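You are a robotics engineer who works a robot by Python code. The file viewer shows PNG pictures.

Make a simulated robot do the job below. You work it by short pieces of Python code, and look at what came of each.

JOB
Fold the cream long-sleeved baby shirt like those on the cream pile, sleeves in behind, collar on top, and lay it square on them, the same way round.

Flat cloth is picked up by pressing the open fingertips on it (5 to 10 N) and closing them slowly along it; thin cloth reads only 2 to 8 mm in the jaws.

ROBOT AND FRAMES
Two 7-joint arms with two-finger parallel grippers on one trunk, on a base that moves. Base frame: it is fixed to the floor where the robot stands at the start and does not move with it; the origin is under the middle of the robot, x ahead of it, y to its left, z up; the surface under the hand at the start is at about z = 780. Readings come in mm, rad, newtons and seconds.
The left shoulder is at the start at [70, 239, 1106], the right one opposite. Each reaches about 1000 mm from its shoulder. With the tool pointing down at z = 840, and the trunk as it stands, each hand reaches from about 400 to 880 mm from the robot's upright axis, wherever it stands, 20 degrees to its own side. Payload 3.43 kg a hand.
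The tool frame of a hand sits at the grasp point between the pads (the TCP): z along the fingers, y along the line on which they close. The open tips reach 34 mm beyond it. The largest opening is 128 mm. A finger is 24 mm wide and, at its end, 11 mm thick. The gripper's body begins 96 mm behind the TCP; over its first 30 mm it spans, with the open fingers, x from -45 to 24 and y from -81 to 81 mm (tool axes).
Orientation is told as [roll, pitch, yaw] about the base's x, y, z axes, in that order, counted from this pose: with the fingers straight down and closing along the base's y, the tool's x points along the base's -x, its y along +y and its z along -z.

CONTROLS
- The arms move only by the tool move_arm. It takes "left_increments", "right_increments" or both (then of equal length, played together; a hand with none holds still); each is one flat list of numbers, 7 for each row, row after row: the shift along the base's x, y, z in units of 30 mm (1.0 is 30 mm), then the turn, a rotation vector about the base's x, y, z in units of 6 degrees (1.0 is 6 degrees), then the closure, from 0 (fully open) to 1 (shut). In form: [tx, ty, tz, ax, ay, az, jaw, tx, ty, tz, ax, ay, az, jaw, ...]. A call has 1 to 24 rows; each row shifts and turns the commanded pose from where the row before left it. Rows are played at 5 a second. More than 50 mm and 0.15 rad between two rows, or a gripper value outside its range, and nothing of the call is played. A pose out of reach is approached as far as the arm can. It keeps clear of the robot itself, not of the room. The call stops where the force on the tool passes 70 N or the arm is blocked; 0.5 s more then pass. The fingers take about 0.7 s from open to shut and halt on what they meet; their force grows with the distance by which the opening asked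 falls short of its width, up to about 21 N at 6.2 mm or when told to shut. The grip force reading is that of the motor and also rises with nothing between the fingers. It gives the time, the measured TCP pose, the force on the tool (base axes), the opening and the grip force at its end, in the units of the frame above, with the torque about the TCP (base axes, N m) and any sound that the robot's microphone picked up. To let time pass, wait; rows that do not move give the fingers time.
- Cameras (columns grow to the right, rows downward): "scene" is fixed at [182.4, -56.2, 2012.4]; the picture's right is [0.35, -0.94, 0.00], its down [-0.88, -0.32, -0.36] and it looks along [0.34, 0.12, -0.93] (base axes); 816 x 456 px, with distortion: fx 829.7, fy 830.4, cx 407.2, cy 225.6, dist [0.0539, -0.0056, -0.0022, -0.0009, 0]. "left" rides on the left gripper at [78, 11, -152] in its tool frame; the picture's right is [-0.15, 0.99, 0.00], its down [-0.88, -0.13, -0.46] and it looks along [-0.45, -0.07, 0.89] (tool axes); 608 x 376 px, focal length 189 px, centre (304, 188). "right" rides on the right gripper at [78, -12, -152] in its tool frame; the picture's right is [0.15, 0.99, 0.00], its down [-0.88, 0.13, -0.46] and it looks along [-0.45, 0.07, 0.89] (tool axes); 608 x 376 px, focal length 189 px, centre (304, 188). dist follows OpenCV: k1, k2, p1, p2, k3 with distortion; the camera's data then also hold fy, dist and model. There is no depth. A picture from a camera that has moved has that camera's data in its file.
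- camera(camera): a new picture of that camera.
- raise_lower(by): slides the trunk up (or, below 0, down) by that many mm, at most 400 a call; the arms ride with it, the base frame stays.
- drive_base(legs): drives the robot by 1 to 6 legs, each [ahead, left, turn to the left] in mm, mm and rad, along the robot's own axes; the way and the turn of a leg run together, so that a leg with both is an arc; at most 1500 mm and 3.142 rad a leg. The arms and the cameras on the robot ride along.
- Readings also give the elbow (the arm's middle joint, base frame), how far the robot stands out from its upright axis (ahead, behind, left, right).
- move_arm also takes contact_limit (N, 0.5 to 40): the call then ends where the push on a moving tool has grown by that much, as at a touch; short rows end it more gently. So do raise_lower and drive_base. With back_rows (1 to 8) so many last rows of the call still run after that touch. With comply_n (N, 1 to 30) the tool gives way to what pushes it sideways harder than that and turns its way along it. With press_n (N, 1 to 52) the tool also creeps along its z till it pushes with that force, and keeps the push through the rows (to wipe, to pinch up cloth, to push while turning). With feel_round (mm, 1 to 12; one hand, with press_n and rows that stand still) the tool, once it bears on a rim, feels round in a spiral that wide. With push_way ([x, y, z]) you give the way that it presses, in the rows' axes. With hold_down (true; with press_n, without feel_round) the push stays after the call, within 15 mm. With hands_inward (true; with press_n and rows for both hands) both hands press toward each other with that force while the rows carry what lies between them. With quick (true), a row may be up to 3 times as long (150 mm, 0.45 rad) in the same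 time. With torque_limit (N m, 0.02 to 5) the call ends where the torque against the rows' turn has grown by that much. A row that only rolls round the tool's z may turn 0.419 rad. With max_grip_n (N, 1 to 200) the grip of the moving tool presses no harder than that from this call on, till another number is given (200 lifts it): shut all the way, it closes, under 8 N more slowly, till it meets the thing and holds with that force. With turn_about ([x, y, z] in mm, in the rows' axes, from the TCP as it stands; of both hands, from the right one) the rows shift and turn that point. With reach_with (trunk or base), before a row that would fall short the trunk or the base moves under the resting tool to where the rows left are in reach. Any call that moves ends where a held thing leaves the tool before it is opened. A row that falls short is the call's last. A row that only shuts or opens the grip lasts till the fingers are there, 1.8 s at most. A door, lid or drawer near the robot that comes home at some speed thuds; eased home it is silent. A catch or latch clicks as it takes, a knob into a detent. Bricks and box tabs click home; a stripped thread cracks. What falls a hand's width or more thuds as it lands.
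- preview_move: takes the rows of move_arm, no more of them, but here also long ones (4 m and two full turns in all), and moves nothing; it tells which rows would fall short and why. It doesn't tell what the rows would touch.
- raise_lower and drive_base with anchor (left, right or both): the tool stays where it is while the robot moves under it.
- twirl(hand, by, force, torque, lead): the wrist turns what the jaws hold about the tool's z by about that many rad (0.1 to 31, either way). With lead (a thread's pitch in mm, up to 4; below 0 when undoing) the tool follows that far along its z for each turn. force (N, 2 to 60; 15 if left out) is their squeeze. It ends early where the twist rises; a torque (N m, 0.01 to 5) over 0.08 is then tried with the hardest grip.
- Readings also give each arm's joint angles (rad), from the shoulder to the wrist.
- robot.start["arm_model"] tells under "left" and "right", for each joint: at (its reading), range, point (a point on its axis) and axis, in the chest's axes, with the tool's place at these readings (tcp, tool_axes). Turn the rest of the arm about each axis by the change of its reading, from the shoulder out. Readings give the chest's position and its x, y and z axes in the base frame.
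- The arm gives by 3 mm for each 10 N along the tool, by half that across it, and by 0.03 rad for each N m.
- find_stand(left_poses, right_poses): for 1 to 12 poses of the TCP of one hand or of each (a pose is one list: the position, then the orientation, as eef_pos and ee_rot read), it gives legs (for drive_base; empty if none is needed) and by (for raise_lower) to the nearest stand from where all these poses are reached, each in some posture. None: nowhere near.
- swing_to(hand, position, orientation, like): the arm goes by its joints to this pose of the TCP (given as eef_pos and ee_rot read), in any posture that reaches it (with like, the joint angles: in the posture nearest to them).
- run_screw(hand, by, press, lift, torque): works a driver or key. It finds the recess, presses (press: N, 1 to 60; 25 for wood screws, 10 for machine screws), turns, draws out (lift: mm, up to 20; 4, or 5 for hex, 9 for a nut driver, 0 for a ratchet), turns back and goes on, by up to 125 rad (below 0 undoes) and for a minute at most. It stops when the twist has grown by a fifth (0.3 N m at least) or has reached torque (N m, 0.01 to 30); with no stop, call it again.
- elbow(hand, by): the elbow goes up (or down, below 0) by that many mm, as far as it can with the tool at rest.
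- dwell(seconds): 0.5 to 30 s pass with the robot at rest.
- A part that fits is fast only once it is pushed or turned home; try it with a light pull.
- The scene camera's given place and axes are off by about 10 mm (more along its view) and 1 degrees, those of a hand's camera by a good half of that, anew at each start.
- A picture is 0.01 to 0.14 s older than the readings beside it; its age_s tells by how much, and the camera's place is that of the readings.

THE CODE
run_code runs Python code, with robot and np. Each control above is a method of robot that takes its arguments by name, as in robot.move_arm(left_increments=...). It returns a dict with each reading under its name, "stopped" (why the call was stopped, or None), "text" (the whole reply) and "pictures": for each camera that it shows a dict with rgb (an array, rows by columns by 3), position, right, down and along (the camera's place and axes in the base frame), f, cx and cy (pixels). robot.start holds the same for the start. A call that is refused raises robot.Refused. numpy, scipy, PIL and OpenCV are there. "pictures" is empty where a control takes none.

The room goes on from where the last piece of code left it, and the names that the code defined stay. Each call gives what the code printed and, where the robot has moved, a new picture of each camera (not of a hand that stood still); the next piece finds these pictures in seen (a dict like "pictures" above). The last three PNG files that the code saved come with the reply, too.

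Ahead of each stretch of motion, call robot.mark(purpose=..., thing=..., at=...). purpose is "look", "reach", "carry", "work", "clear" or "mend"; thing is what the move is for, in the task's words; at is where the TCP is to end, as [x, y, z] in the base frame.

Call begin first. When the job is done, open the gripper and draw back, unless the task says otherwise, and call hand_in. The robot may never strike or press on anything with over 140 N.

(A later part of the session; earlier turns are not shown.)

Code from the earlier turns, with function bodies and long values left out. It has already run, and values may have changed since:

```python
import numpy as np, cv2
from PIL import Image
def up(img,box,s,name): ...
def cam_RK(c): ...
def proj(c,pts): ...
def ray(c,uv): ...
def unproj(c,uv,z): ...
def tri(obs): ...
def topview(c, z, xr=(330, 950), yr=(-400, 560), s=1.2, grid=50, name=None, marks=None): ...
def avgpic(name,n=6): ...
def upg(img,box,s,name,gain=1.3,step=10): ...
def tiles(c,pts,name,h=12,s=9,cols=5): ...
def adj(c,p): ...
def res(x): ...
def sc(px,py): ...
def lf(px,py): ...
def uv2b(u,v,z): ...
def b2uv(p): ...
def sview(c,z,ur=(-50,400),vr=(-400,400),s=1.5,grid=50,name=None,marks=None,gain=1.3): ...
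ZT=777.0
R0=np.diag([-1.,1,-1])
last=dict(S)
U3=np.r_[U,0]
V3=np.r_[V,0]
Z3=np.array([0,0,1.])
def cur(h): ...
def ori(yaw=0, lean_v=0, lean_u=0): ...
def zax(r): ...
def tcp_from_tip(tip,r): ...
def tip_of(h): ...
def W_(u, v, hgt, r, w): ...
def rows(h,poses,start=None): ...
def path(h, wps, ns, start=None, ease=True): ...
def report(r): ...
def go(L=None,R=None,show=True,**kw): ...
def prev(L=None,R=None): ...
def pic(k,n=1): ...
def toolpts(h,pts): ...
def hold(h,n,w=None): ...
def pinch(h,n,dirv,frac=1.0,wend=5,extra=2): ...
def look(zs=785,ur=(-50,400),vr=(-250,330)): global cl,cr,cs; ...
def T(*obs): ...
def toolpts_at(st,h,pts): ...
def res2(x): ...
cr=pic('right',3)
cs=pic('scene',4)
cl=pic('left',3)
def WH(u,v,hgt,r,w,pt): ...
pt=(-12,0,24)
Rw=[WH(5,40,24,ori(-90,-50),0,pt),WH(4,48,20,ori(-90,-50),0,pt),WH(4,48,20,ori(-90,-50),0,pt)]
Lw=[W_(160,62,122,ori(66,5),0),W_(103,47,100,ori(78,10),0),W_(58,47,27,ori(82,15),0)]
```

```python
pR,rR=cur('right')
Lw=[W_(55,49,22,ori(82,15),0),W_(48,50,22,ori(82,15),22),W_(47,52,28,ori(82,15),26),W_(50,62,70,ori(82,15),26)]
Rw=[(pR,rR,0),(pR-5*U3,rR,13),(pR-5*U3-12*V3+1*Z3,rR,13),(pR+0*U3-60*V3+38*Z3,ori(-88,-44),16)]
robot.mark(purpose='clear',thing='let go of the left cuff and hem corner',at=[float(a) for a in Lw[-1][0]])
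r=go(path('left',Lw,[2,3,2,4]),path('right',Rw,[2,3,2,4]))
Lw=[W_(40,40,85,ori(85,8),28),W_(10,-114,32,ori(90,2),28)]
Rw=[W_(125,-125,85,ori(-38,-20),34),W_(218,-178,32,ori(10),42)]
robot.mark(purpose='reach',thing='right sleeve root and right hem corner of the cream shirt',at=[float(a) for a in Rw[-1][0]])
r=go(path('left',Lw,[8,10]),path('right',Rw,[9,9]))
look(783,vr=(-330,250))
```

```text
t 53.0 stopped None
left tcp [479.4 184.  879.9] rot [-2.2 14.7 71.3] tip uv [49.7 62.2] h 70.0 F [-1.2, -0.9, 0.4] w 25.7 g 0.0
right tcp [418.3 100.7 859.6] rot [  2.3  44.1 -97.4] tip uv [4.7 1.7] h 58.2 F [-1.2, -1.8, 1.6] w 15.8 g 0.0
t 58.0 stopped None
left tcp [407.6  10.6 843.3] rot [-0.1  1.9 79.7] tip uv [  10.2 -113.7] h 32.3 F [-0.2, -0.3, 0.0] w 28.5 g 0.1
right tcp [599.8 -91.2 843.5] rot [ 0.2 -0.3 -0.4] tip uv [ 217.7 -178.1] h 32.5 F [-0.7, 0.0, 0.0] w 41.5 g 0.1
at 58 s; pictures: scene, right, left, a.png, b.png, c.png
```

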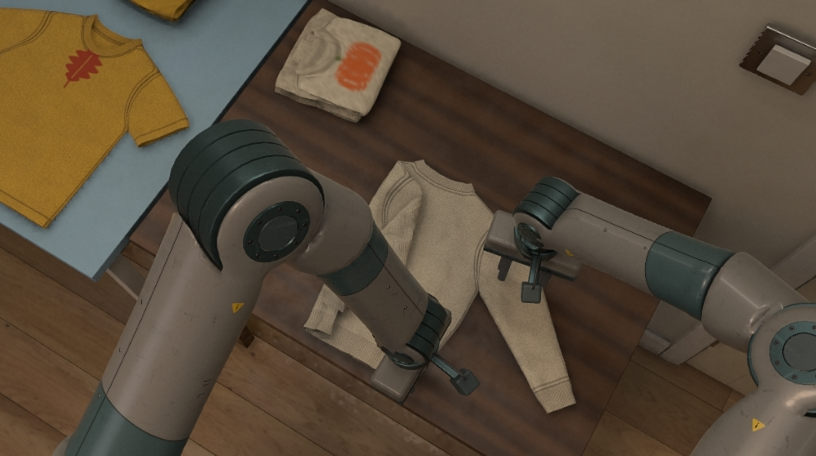

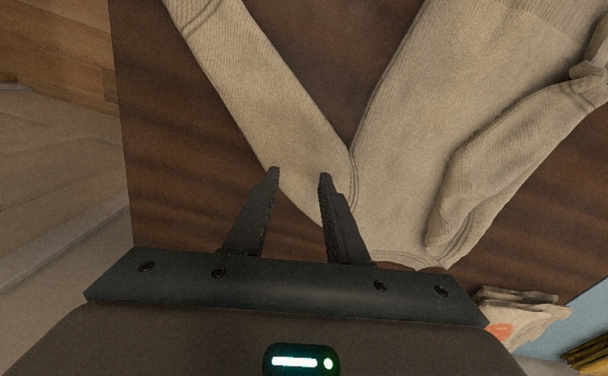

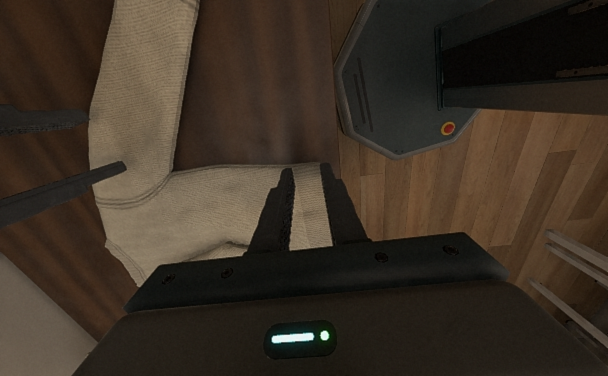

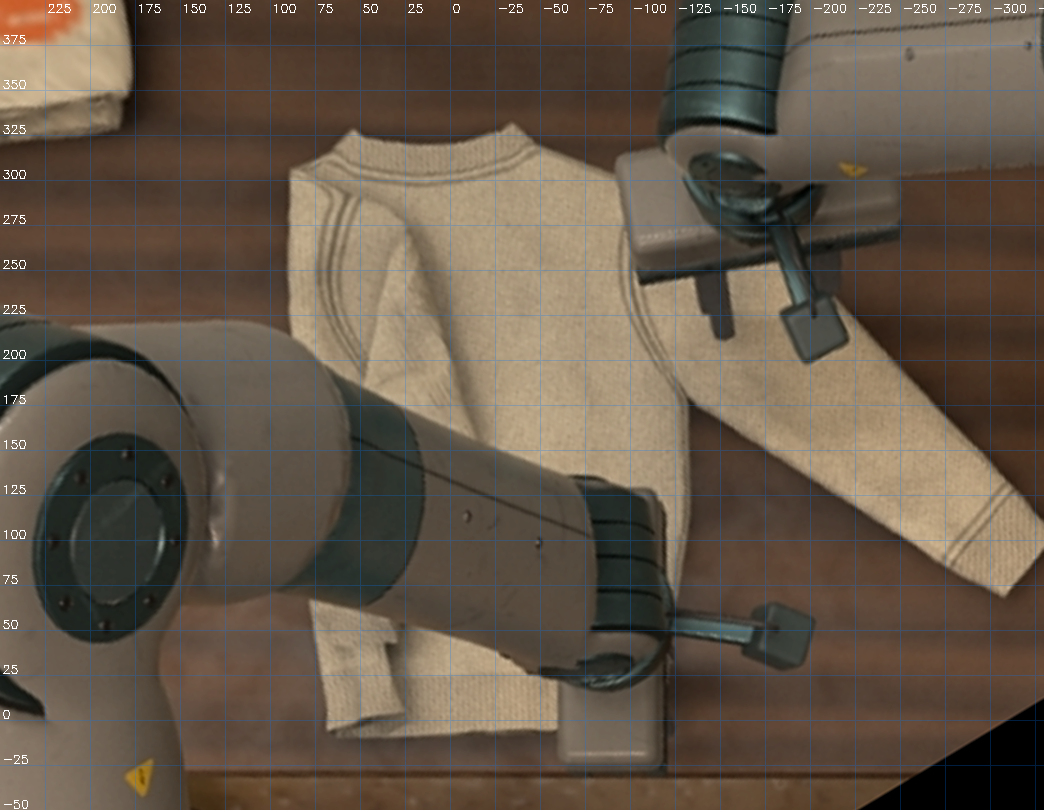

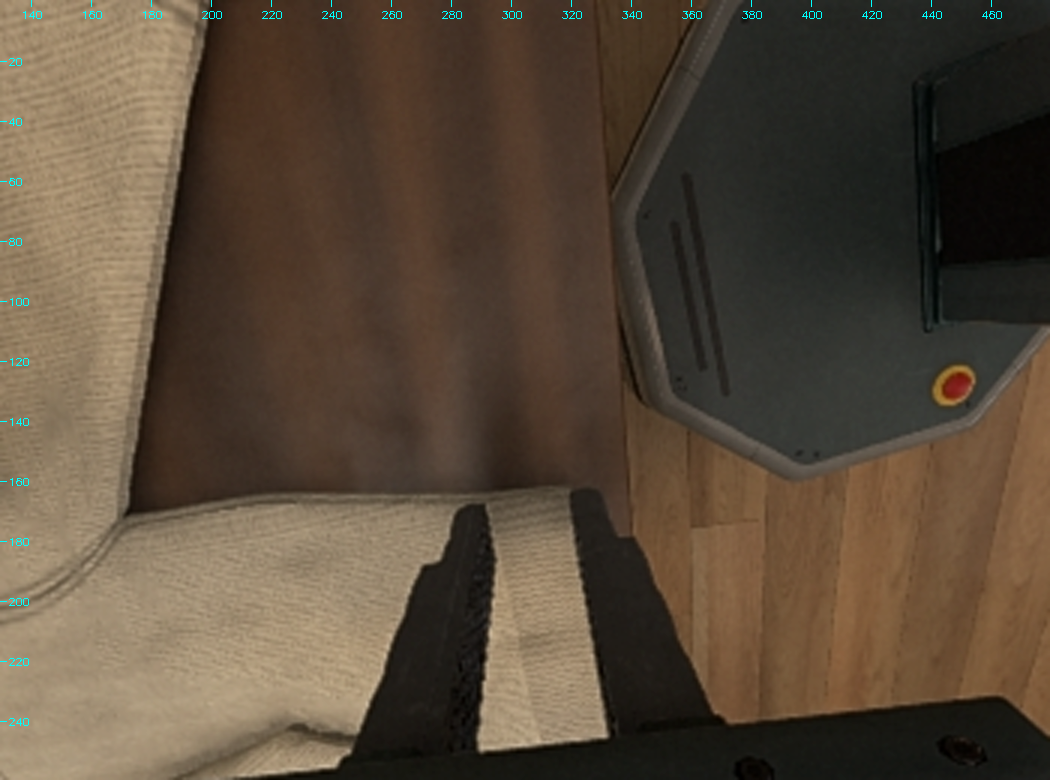

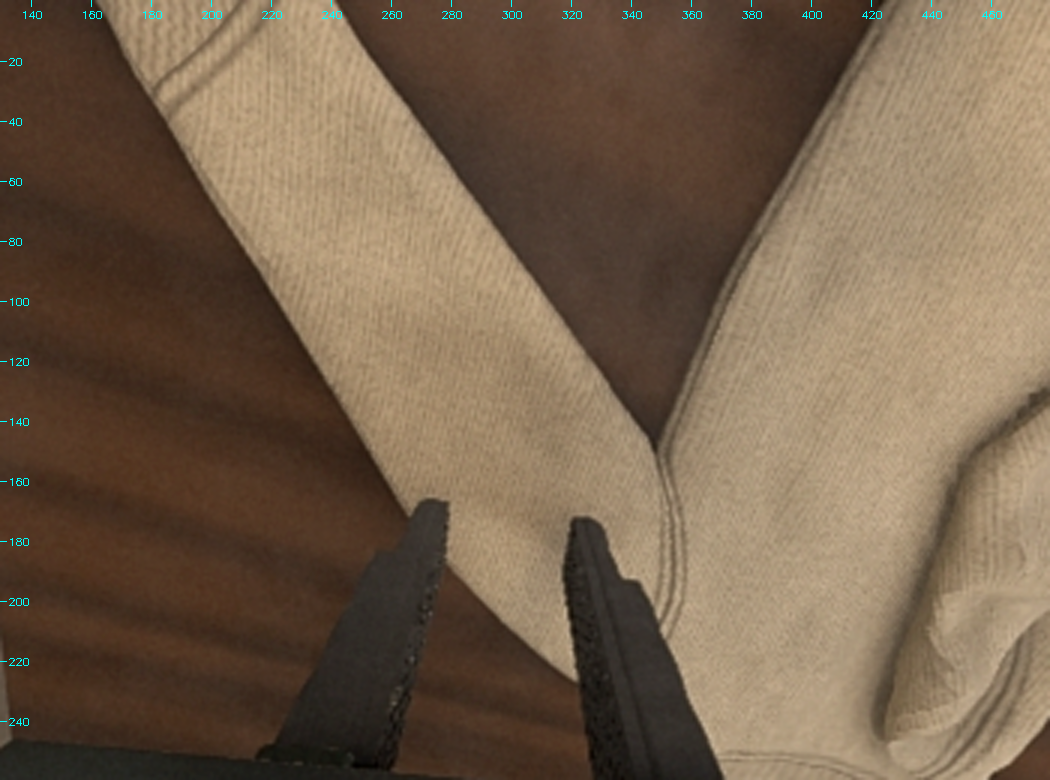

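```python
a=sview(cl,782,(-40,100),(-180,-40),4,10,gain=1.2);b=sview(cr,782,(150,290),(-250,-110),4,10,gain=1.0)
Image.fromarray(np.hstack([a,b])).save('a.png')
```

```text
at 58 s; pictures: a.png
```

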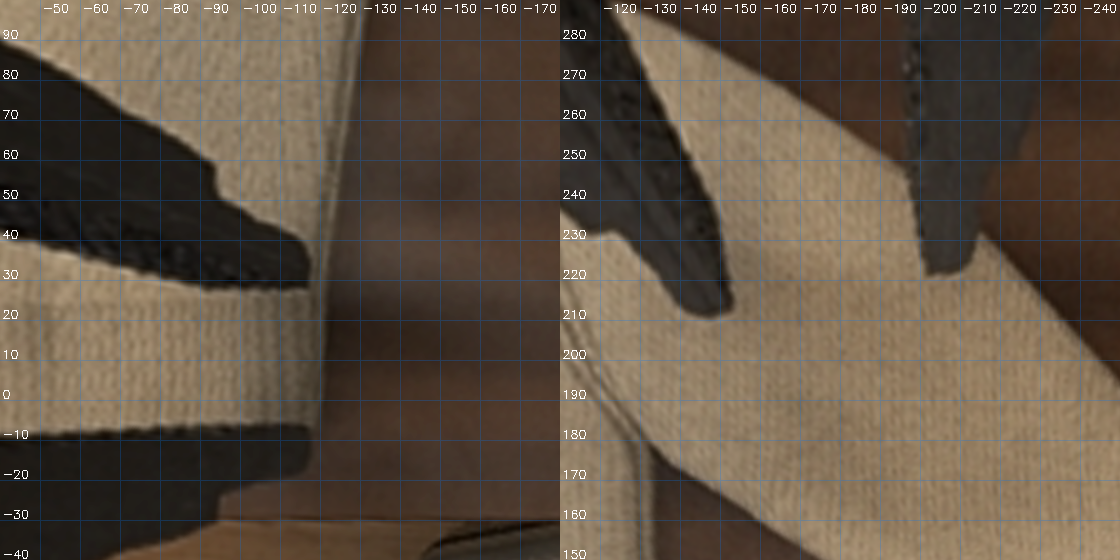

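```python
Lp=W_(17,-117,8,ori(90,2),28); Rp=W_(218,-178,8,ori(10),42)
robot.mark(purpose='reach',thing='right sleeve root and right hem corner of the cream shirt',at=[float(a) for a in Rp[0]])
r=go(path('left',[Lp],[4]),path('right',[Rp],[4]))
r=go(hold('left',4),hold('right',4),press_n=7)
r=go(pinch('left',7,U3,frac=0.9),pinch('right',7,V3,frac=1.0),press_n=7)
cs=pic('scene',2);cl=pic('left',3);cr=pic('right',3)
a=upg(cr['rgb'],(244,120,364,240),5,None,1.1,20);b=upg(cl['rgb'],(244,120,364,240),5,None,1.3,20)
Image.fromarray(np.hstack([a,b])).save('b.png')
sview(cs,783,(-50,400),(-330,250),1.8,25,name='a.png');
```

```text
t 60.0 stopped None
left tcp [413.4   5.7 819.6] rot [ 0.2  1.9 79.7] tip uv [  16.6 -117.5] h 8.6 F [-0.3, -0.1, 0.2] w 26.7 g 0.1
right tcp [600.  -91.  818.9] rot [ 0.   0.2 -0.4] tip uv [ 217.6 -178. ] h 7.9 F [-0.7, -0.2, 0.4] w 41.5 g 0.1
t 61.1 stopped None
left tcp [414.1   5.4 816.8] rot [ 0.7  2.1 79.8] tip uv [  17.1 -117.8] h 5.8 F [-0.9, -0.6, 2.1] w 26.7 g 0.1
right tcp [600.1 -90.9 816.2] rot [ 0.   0.1 -0.4] tip uv [ 217.7 -177.9] h 5.2 F [-1.1, -1.5, 7.0] w 41.5 g 0.1
t 63.0 stopped None
left tcp [423.9   3.4 816.4] rot [ 0.2  1.9 79.7] tip uv [  27.4 -117.9] h 5.4 F [-2.5, 0.0, 7.6] w 4.0 g 13.0
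right tcp [600.  -72.9 816.3] rot [ 0.1 -0.1 -0.1] tip uv [ 214.5 -160.1] h 5.3 F [-0.6, -2.4, 5.9] w 3.4 g 20.9
at 63 s; pictures: scene, right, left, b.png, a.png
```

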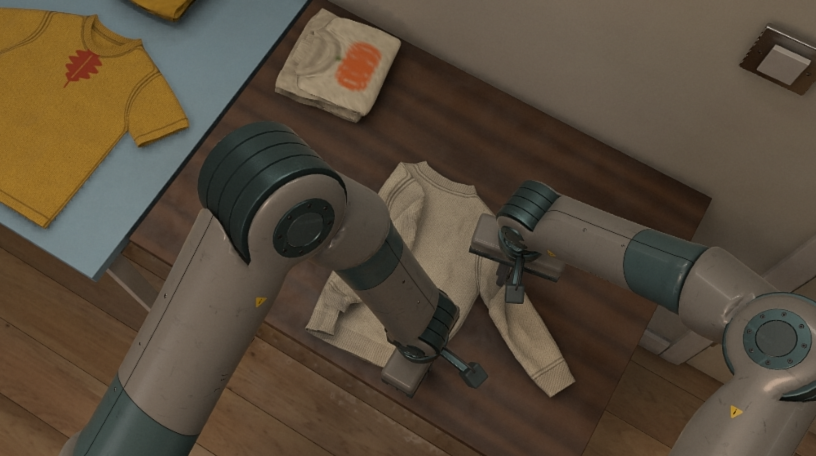

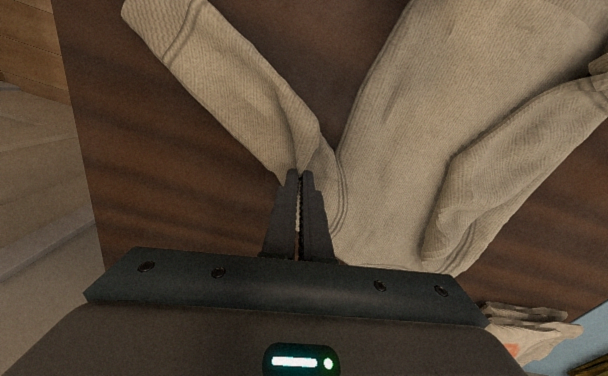

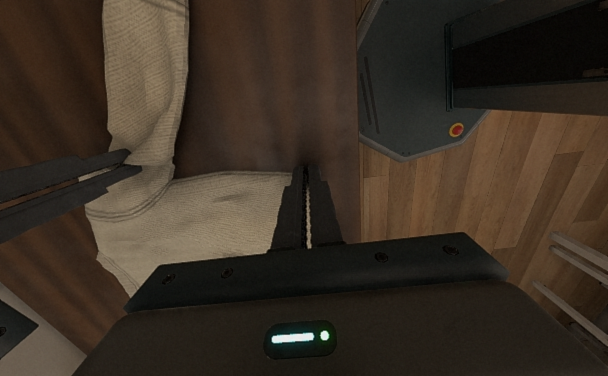

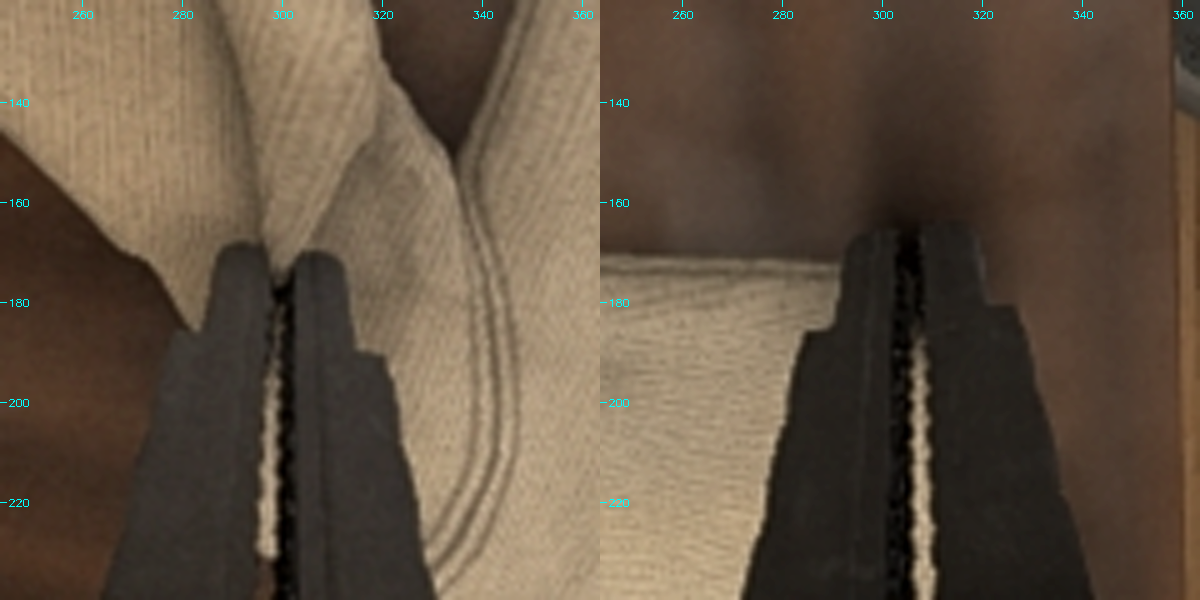

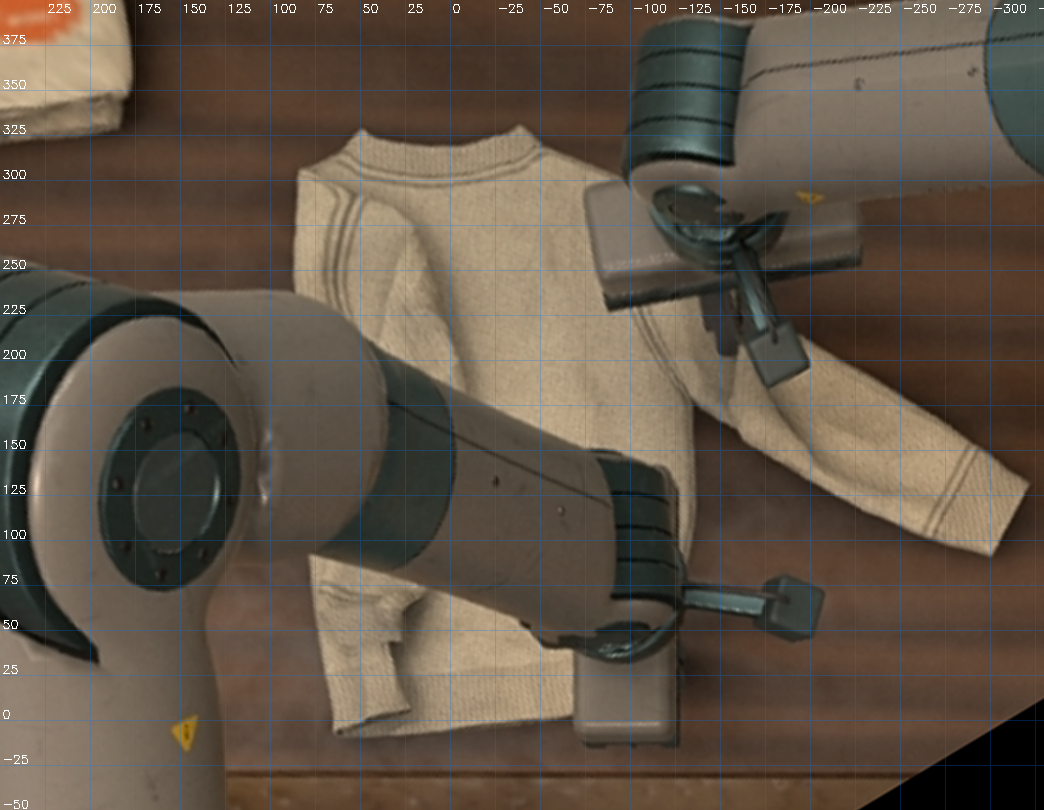

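```python
Rw=[W_(214,-144,27,ori(8),0),W_(214,-119,56,ori(5),0),W_(214,-91,77,ori(2),0),W_(214,-65,79,ori(-2),0),W_(214,-38,63,ori(-5,2),0),W_(214,-18,43,ori(-8,4),0),W_(214,-6,29,ori(-10,5),0)]
pt=(-12,0,34)
Lw=[WH(27,-99,16,ori(90,5),0,pt),WH(27,-88,29,ori(90,12),0,pt),WH(26,-75,39,ori(90,21),0,pt),WH(26,-63,40,ori(90,30),0,pt),WH(25,-53,35,ori(90,38),0,pt),WH(25,-46,27,ori(90,45),0,pt),WH(25,-41,19,ori(90,50),0,pt)]
ns=[3,2,2,2,2,2,3]
robot.mark(purpose='work',thing='fold the right side of the cream shirt in',at=[float(a) for a in Rw[-1][0]])
r=go(path('left',Lw,ns),path('right',Rw,ns))
look(788,vr=(-330,250))
```

```text
t 67.6 stopped None
left tcp [439.   95.9 824.8] rot [-0.2 50.3 79.7] tip uv [ 25.9 -49.2] h 26.1 F [-3.3, -2.2, 0.2] w 4.0 g 11.9
right tcp [628.1  82.6 836.6] rot [ -5.   -0.7 -20.3] tip uv [214.1  -5.2] h 25.7 F [-0.4, -0.5, 0.1] w 3.4 g 21.0
at 68 s; pictures: scene, right, left, a.png, b.png, c.png
```

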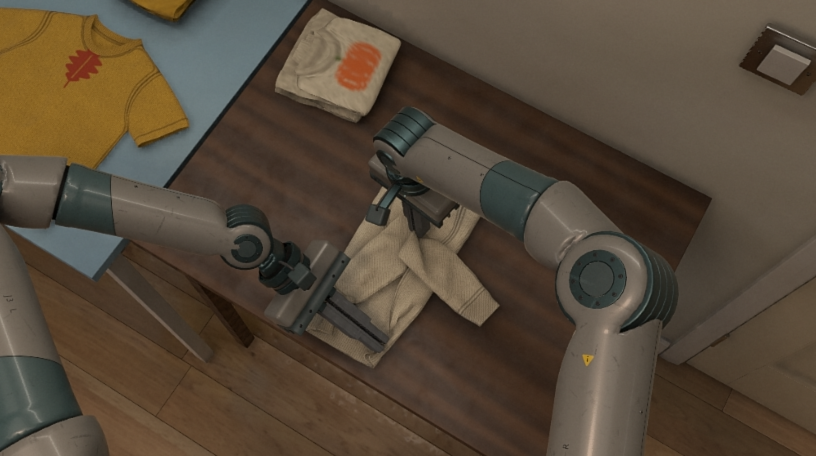

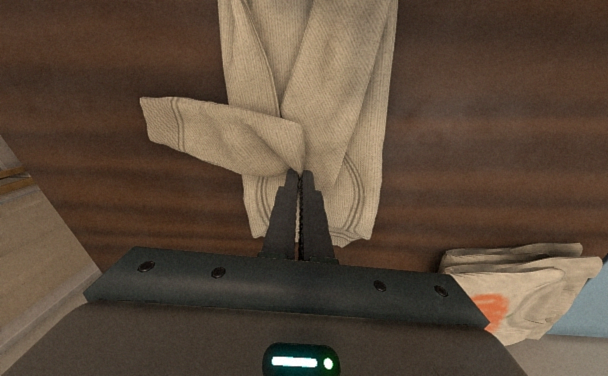

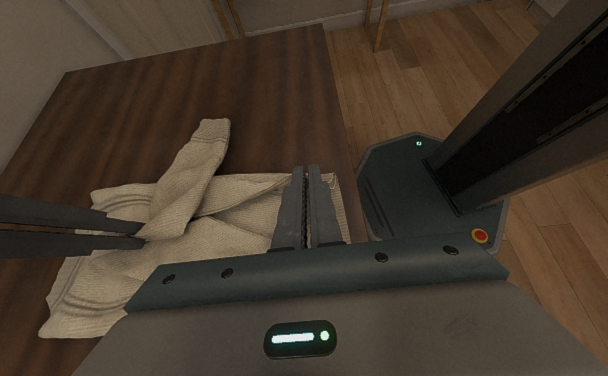

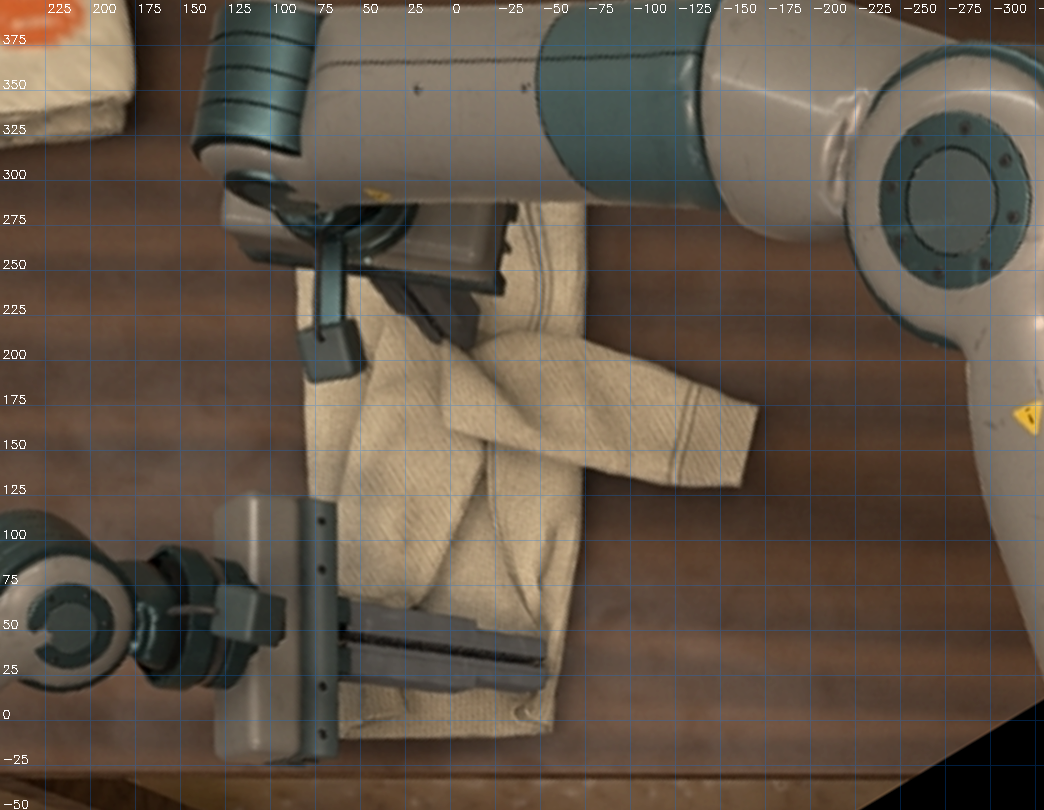

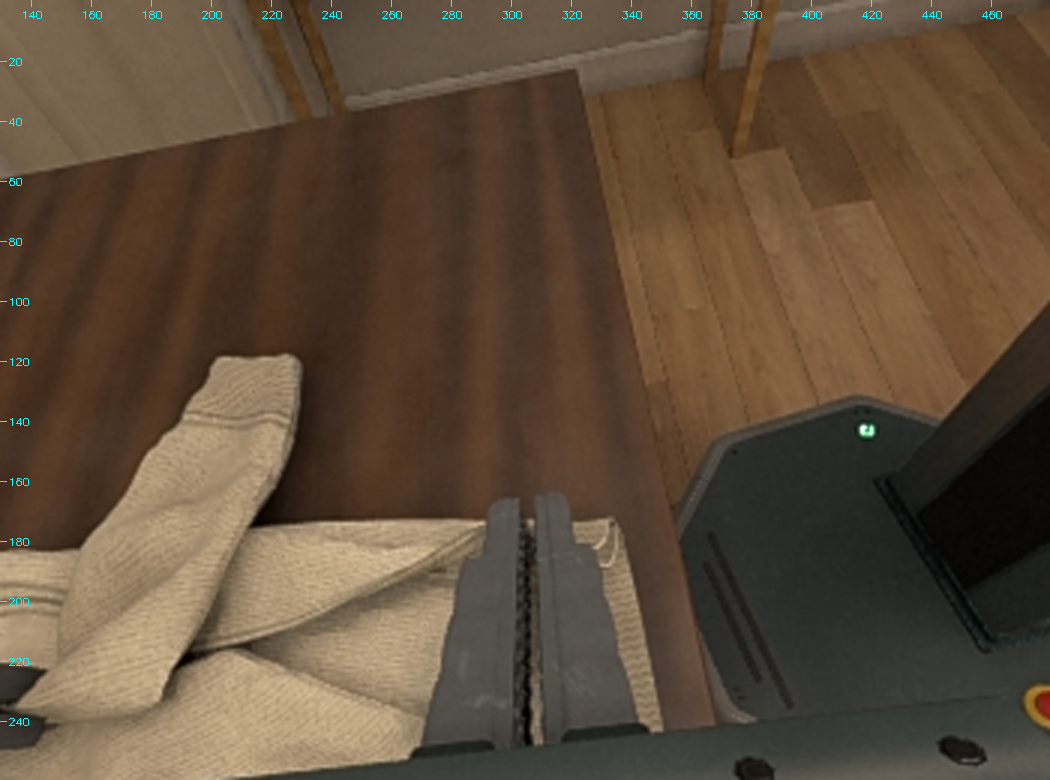

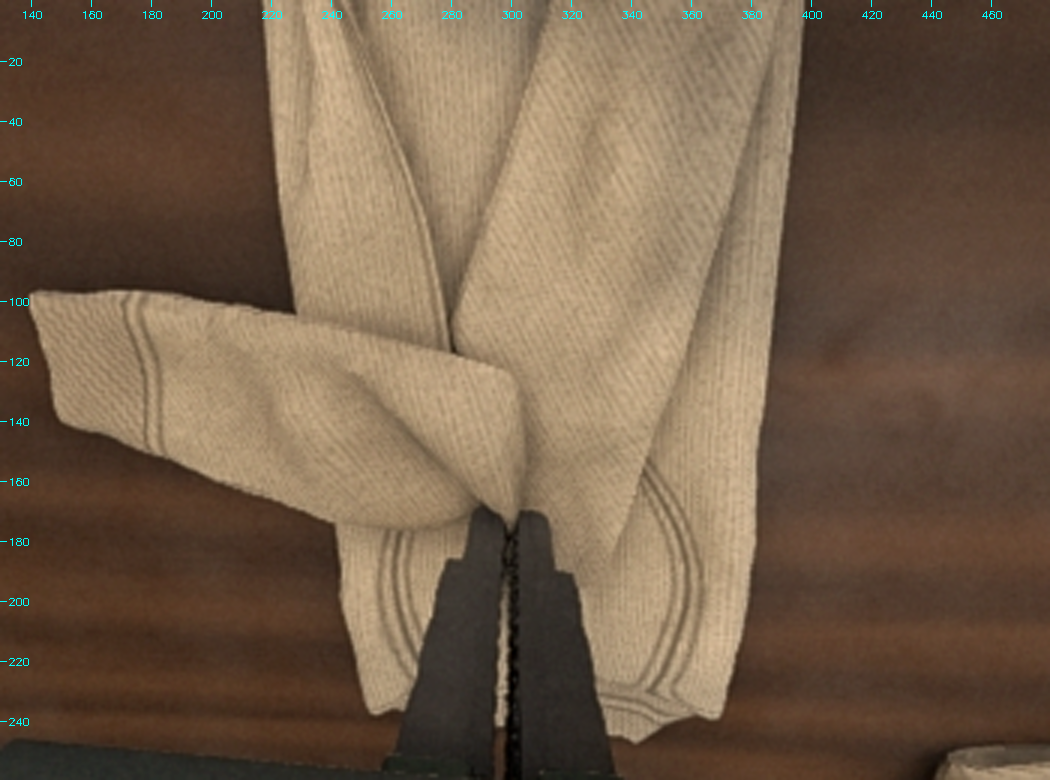

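```python
Rw=[W_(214,-6,27,ori(-10,5),18),W_(214,-7,31,ori(-10,5),36),W_(210,-18,66,ori(-10,3),36)]
robot.mark(purpose='clear',thing='let go of the right sleeve root',at=[float(a) for a in Rw[-1][0]])
r=go(None,path('right',Rw,[2,2,3]))
Rw=[W_(185,-85,72,ori(-11),33),W_(158,-143,28,ori(-12),30)]
robot.mark(purpose='reach',thing='right cuff of the cream shirt',at=[float(a) for a in Rw[-1][0]])
r=go(None,path('right',Rw,[4,6]))
cs=pic('scene',2);cr=pic('right',3)
sview(cs,788,(-50,400),(-330,250),1.8,25,name='a.png');
sview(cr,784,(100,220),(-200,-70),6,10,name='b.png',gain=1.0);
```

```text
t 69.4 stopped None
left tcp [438.8  95.7 824.9] rot [-0.2 50.3 79.7] tip uv [ 25.8 -49.4] h 26.2 F [-3.4, -2.5, 0.4] w 4.0 g 13.0
right tcp [621.8  69.4 876.7] rot [ -3.2  -0.4 -20.4] tip uv [210.3 -18.2] h 65.8 F [-0.6, -0.1, 0.0] w 36.3 g 0.1
t 72.0 stopped None
left tcp [439.   95.9 824.7] rot [-0.2 50.3 79.7] tip uv [ 25.9 -49.2] h 26.0 F [-3.7, -2.5, 0.1] w 4.0 g 12.8
right tcp [546.8 -45.9 839.4] rot [  0.1   0.  -22.6] tip uv [ 157.3 -143.1] h 28.4 F [-0.5, -0.5, 0.5] w 30.4 g 0.1
at 72 s; pictures: scene, right, a.png, b.png
```

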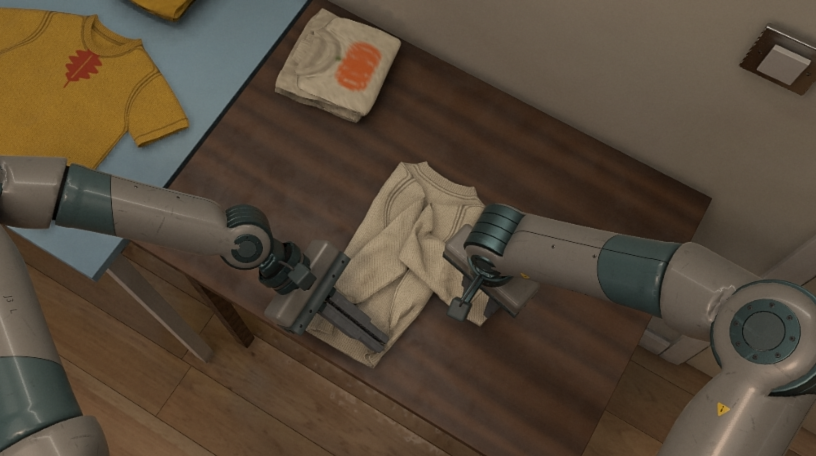

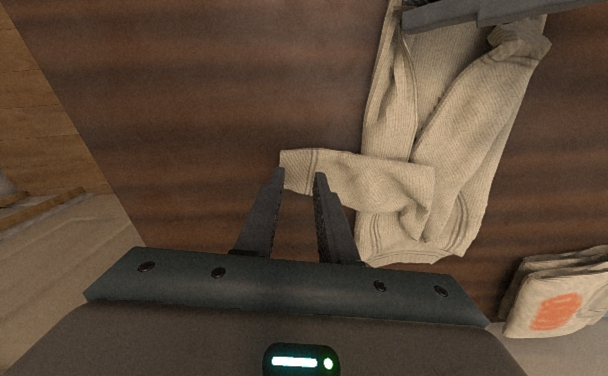

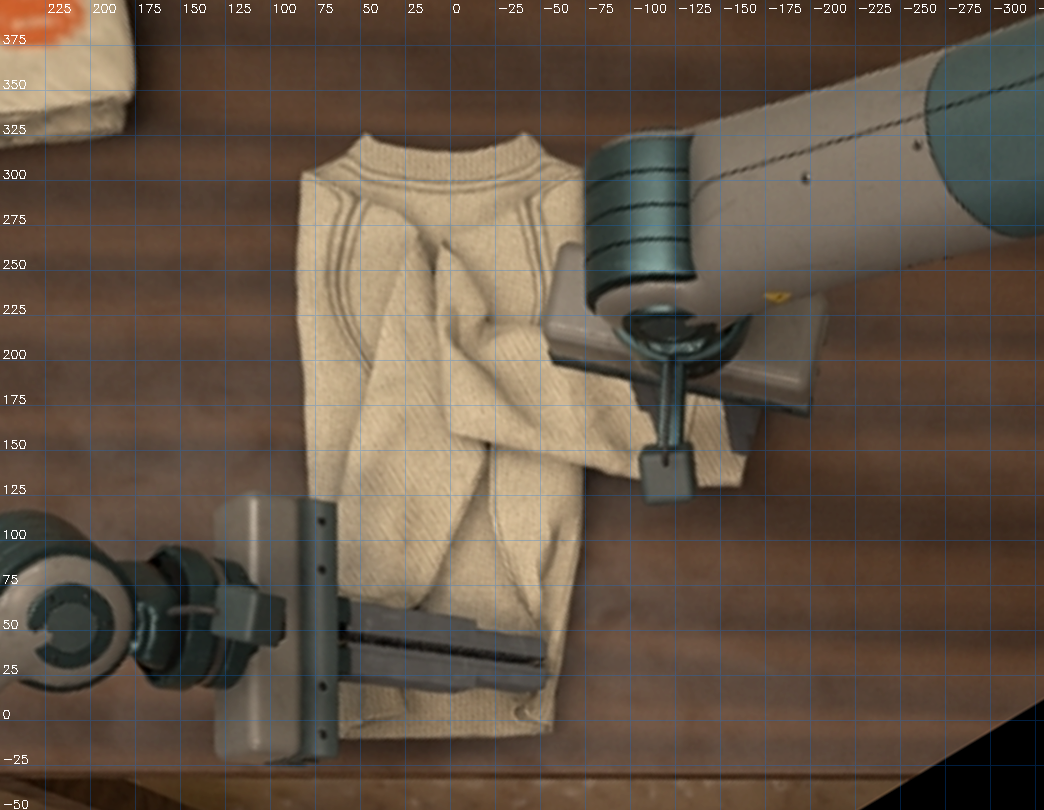

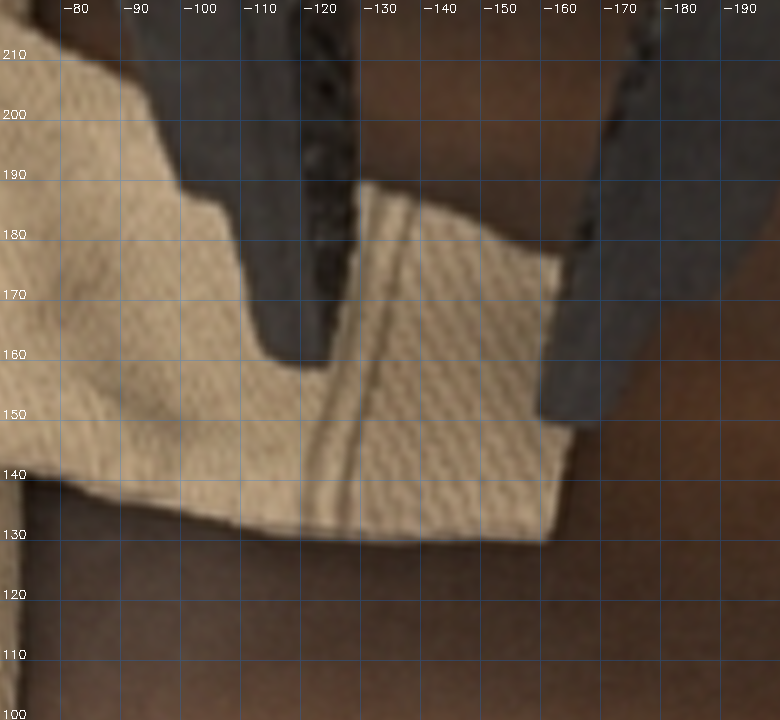

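```python
Rp=W_(157,-143,8,ori(-12),30)
robot.mark(purpose='reach',thing='right cuff of the cream shirt',at=[float(a) for a in Rp[0]])
r=go(None,path('right',[Rp],[3]),show=False)
r=go(None,hold('right',4),press_n=7,show=False)
r=go(None,pinch('right',6,V3,extra=2),press_n=7)
if last['right_gripper_width']>1.5:
    Rw=[W_(178,-108,68,ori(-32,-3),0),W_(160,-55,118,ori(-60,-10),0),W_(108,-36,98,ori(-77,-17),0),W_(66,-34,31,ori(-82,-22),0)]
    pL,rL=cur('left')
    Lw=[(pL,rL,0),(pL-4*V3+3*Z3,rL,0),(pL-9*V3,rL,0),(pL-9*V3,rL,0)]
    robot.mark(purpose='work',thing='lay the right sleeve along the folded side',at=[float(a) for a in Rw[-1][0]])
    r=go(path('left',Lw,[6,6,4,7]),path('right',Rw,[6,6,4,7]))
look(792,vr=(-330,250))
```

```text
t 80.8 stopped None
left tcp [438.7  95.8 825. ] rot [-0.2 50.3 79.7] tip uv [ 25.6 -49.3] h 26.3 F [-3.4, -2.6, 0.2] w 4.0 g 12.8
right tcp [551.2 -35.  816.4] rot [  0.1  -0.2 -22.3] tip uv [ 159.7 -131.6] h 5.4 F [-1.2, -1.5, 7.2] w 2.8 g 7.2
t 86.0 stopped None
left tcp [436.8  87.  825.2] rot [-0.2 50.3 79.7] tip uv [ 25.4 -58.3] h 26.5 F [-2.8, -2.2, 0.4] w 4.0 g 13.0
right tcp [474.7  66.5 837.8] rot [  3.3  21.7 -91.5] tip uv [ 66.2 -32.8] h 29.3 F [-0.6, -1.2, 0.6] w 2.5 g 6.4
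at 86 s; pictures: scene, right, left, a.png, b.png, c.png
```

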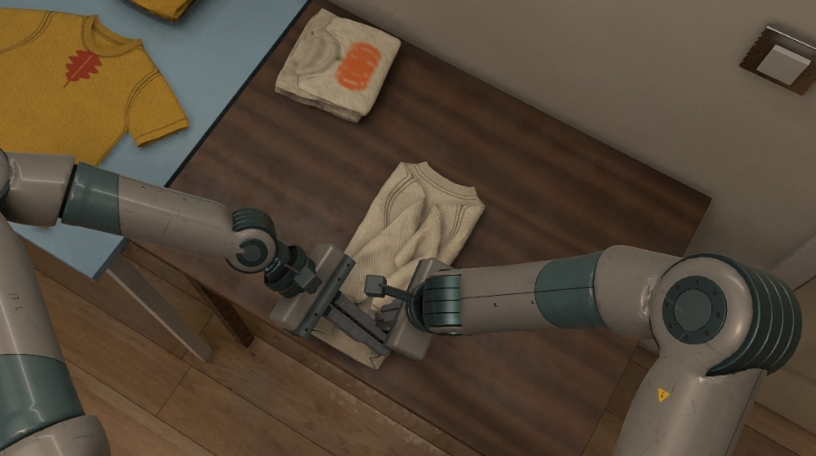

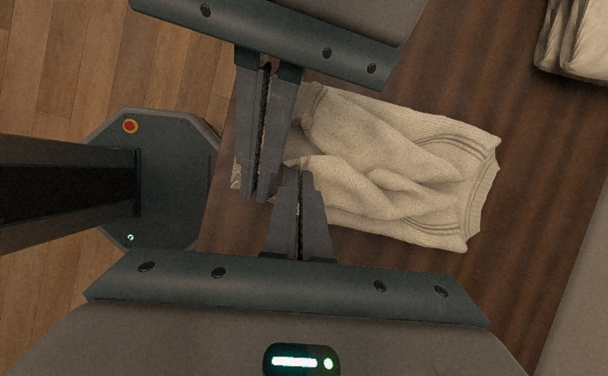

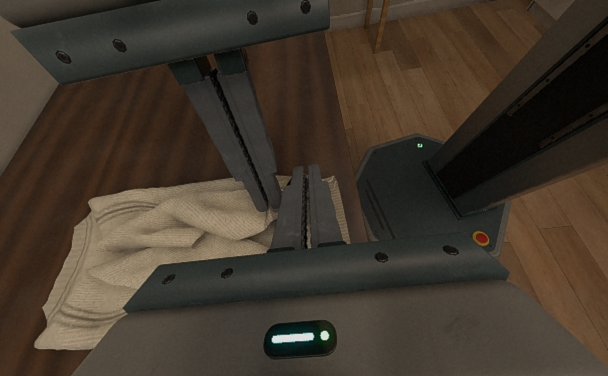

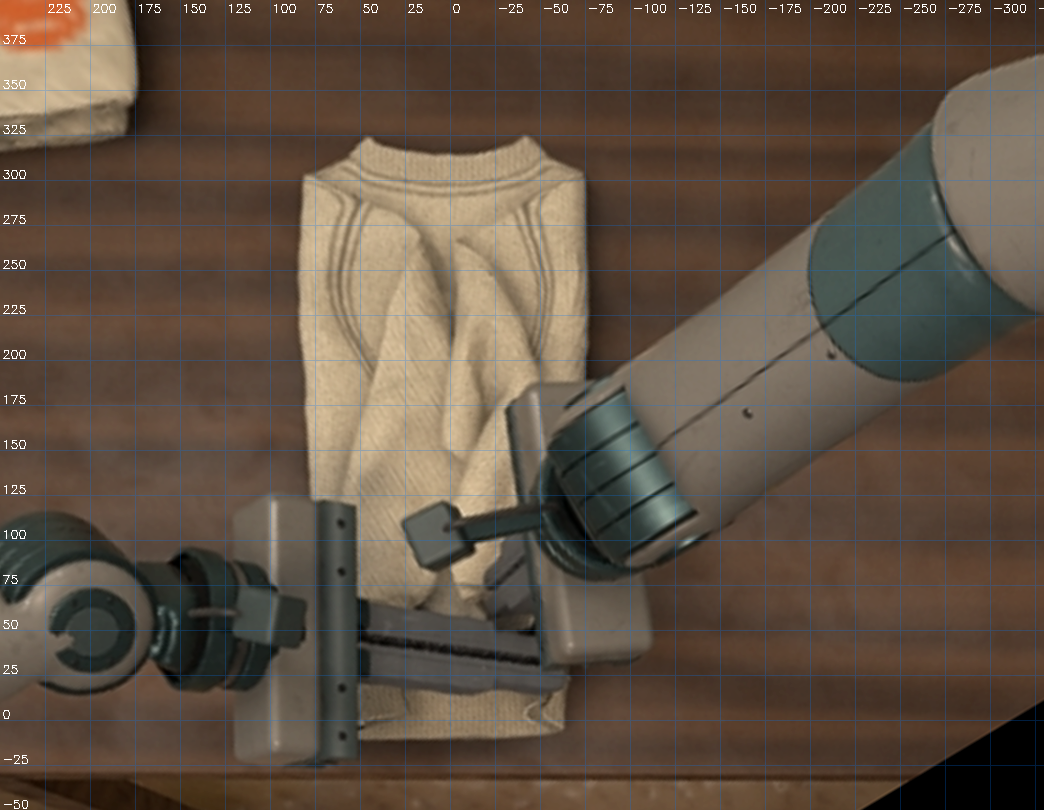

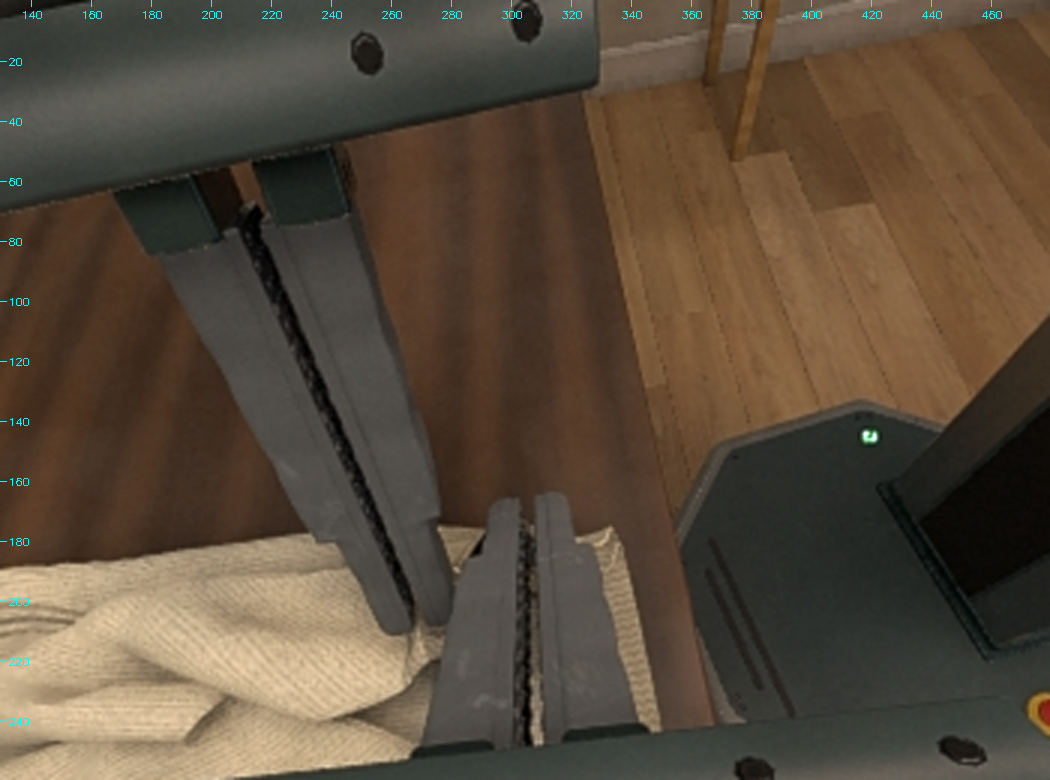

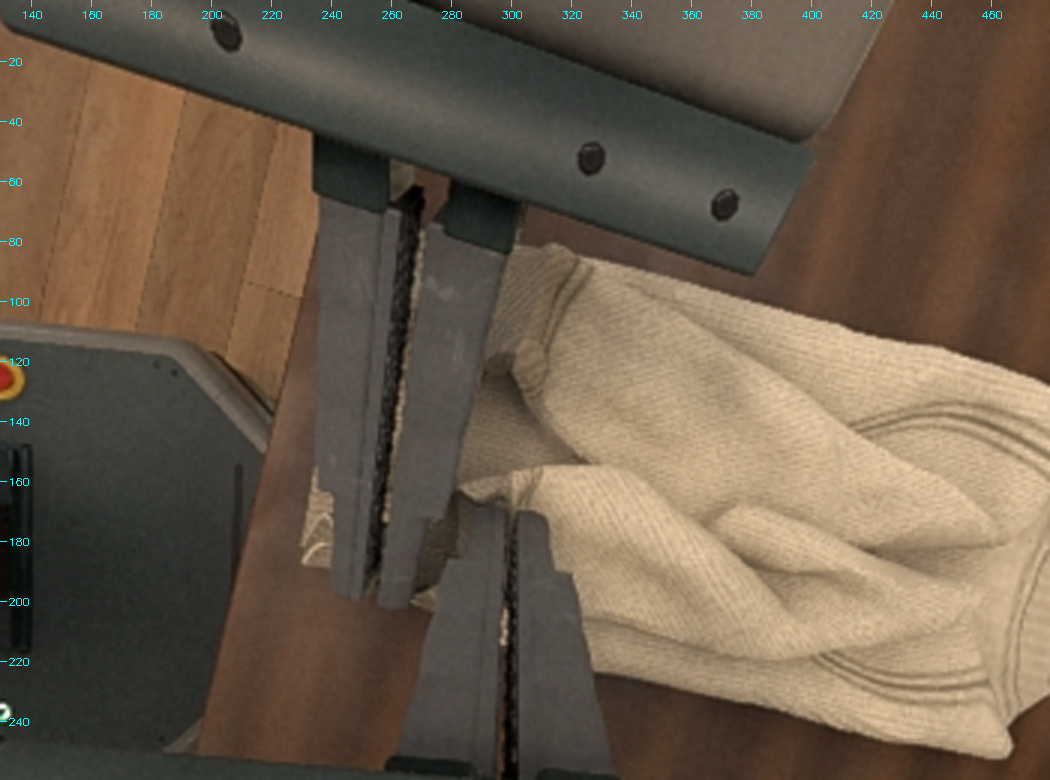

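```python
pL,rL=cur('left');pR,rR=cur('right')
Lw=[(pL-8*U3,rL,20),(pL-10*U3+12*V3+2*Z3,rL,20),(pL-10*U3+62*V3+42*Z3,ori(90,44),20),(pL+10*U3+80*V3+62*Z3,ori(90,40),22),(pL+40*U3+90*V3+70*Z3,ori(90,36),24),(pL+80*U3+98*V3+72*Z3,ori(90,32),26)]
Rw=[(pR,rR,0),(pR,rR,0),W_(60,-36,30,ori(-83,-22),0),W_(50,-38,26,ori(-85,-22),0),W_(41,-38,26,ori(-85,-22),26),W_(46,-48,72,ori(-86,-22),28)]
ns=[3,2,3,2,3,4]
robot.mark(purpose='clear',thing='let go of the right hem corner and right cuff',at=[float(a) for a in Rw[-1][0]])
r=go(path('left',Lw,ns),path('right',Rw,ns))
Lw=[W_(215,56,80,ori(90,25,2),28),W_(291,52,36,ori(90,22,3.5),28)]
Rw=[W_(190,-50,85,ori(-89,-22,2),28),W_(291,-45,36,ori(-90,-22,3.5),28)]
robot.mark(purpose='reach',thing='both shoulders of the cream shirt',at=[float(a) for a in Lw[-1][0]])
r=go(path('left',Lw,[5,7]),path('right',Rw,[5,7]))
look(790,vr=(-290,290))
```

```text
t 90.2 stopped None
left tcp [533.7 168.8 896.8] rot [ 0.2 32.  79.8] tip uv [105.8  47.7] h 91.0 F [-2.8, -1.7, 0.7] w 26.0 g 0.0
right tcp [452.   54.7 879.9] rot [  1.6  21.9 -95.9] tip uv [ 45.9 -48.5] h 71.4 F [-0.8, -0.8, 0.2] w 29.1 g 0.1
t 93.9 stopped None
left tcp [718.3 134.7 844.6] rot [ 3.5 21.9 80.8] tip uv [291.8  52.5] h 36.1 F [-1.8, -1.0, 0.9] w 26.0 g 0.2
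right tcp [695.5  13.3 844.4] rot [  -3.7   22.  -102. ] tip uv [291.1 -45.5] h 35.9 F [-0.8, -0.8, 0.4] w 29.1 g 0.0
at 94 s; pictures: scene, right, left, a.png, b.png, c.png
```

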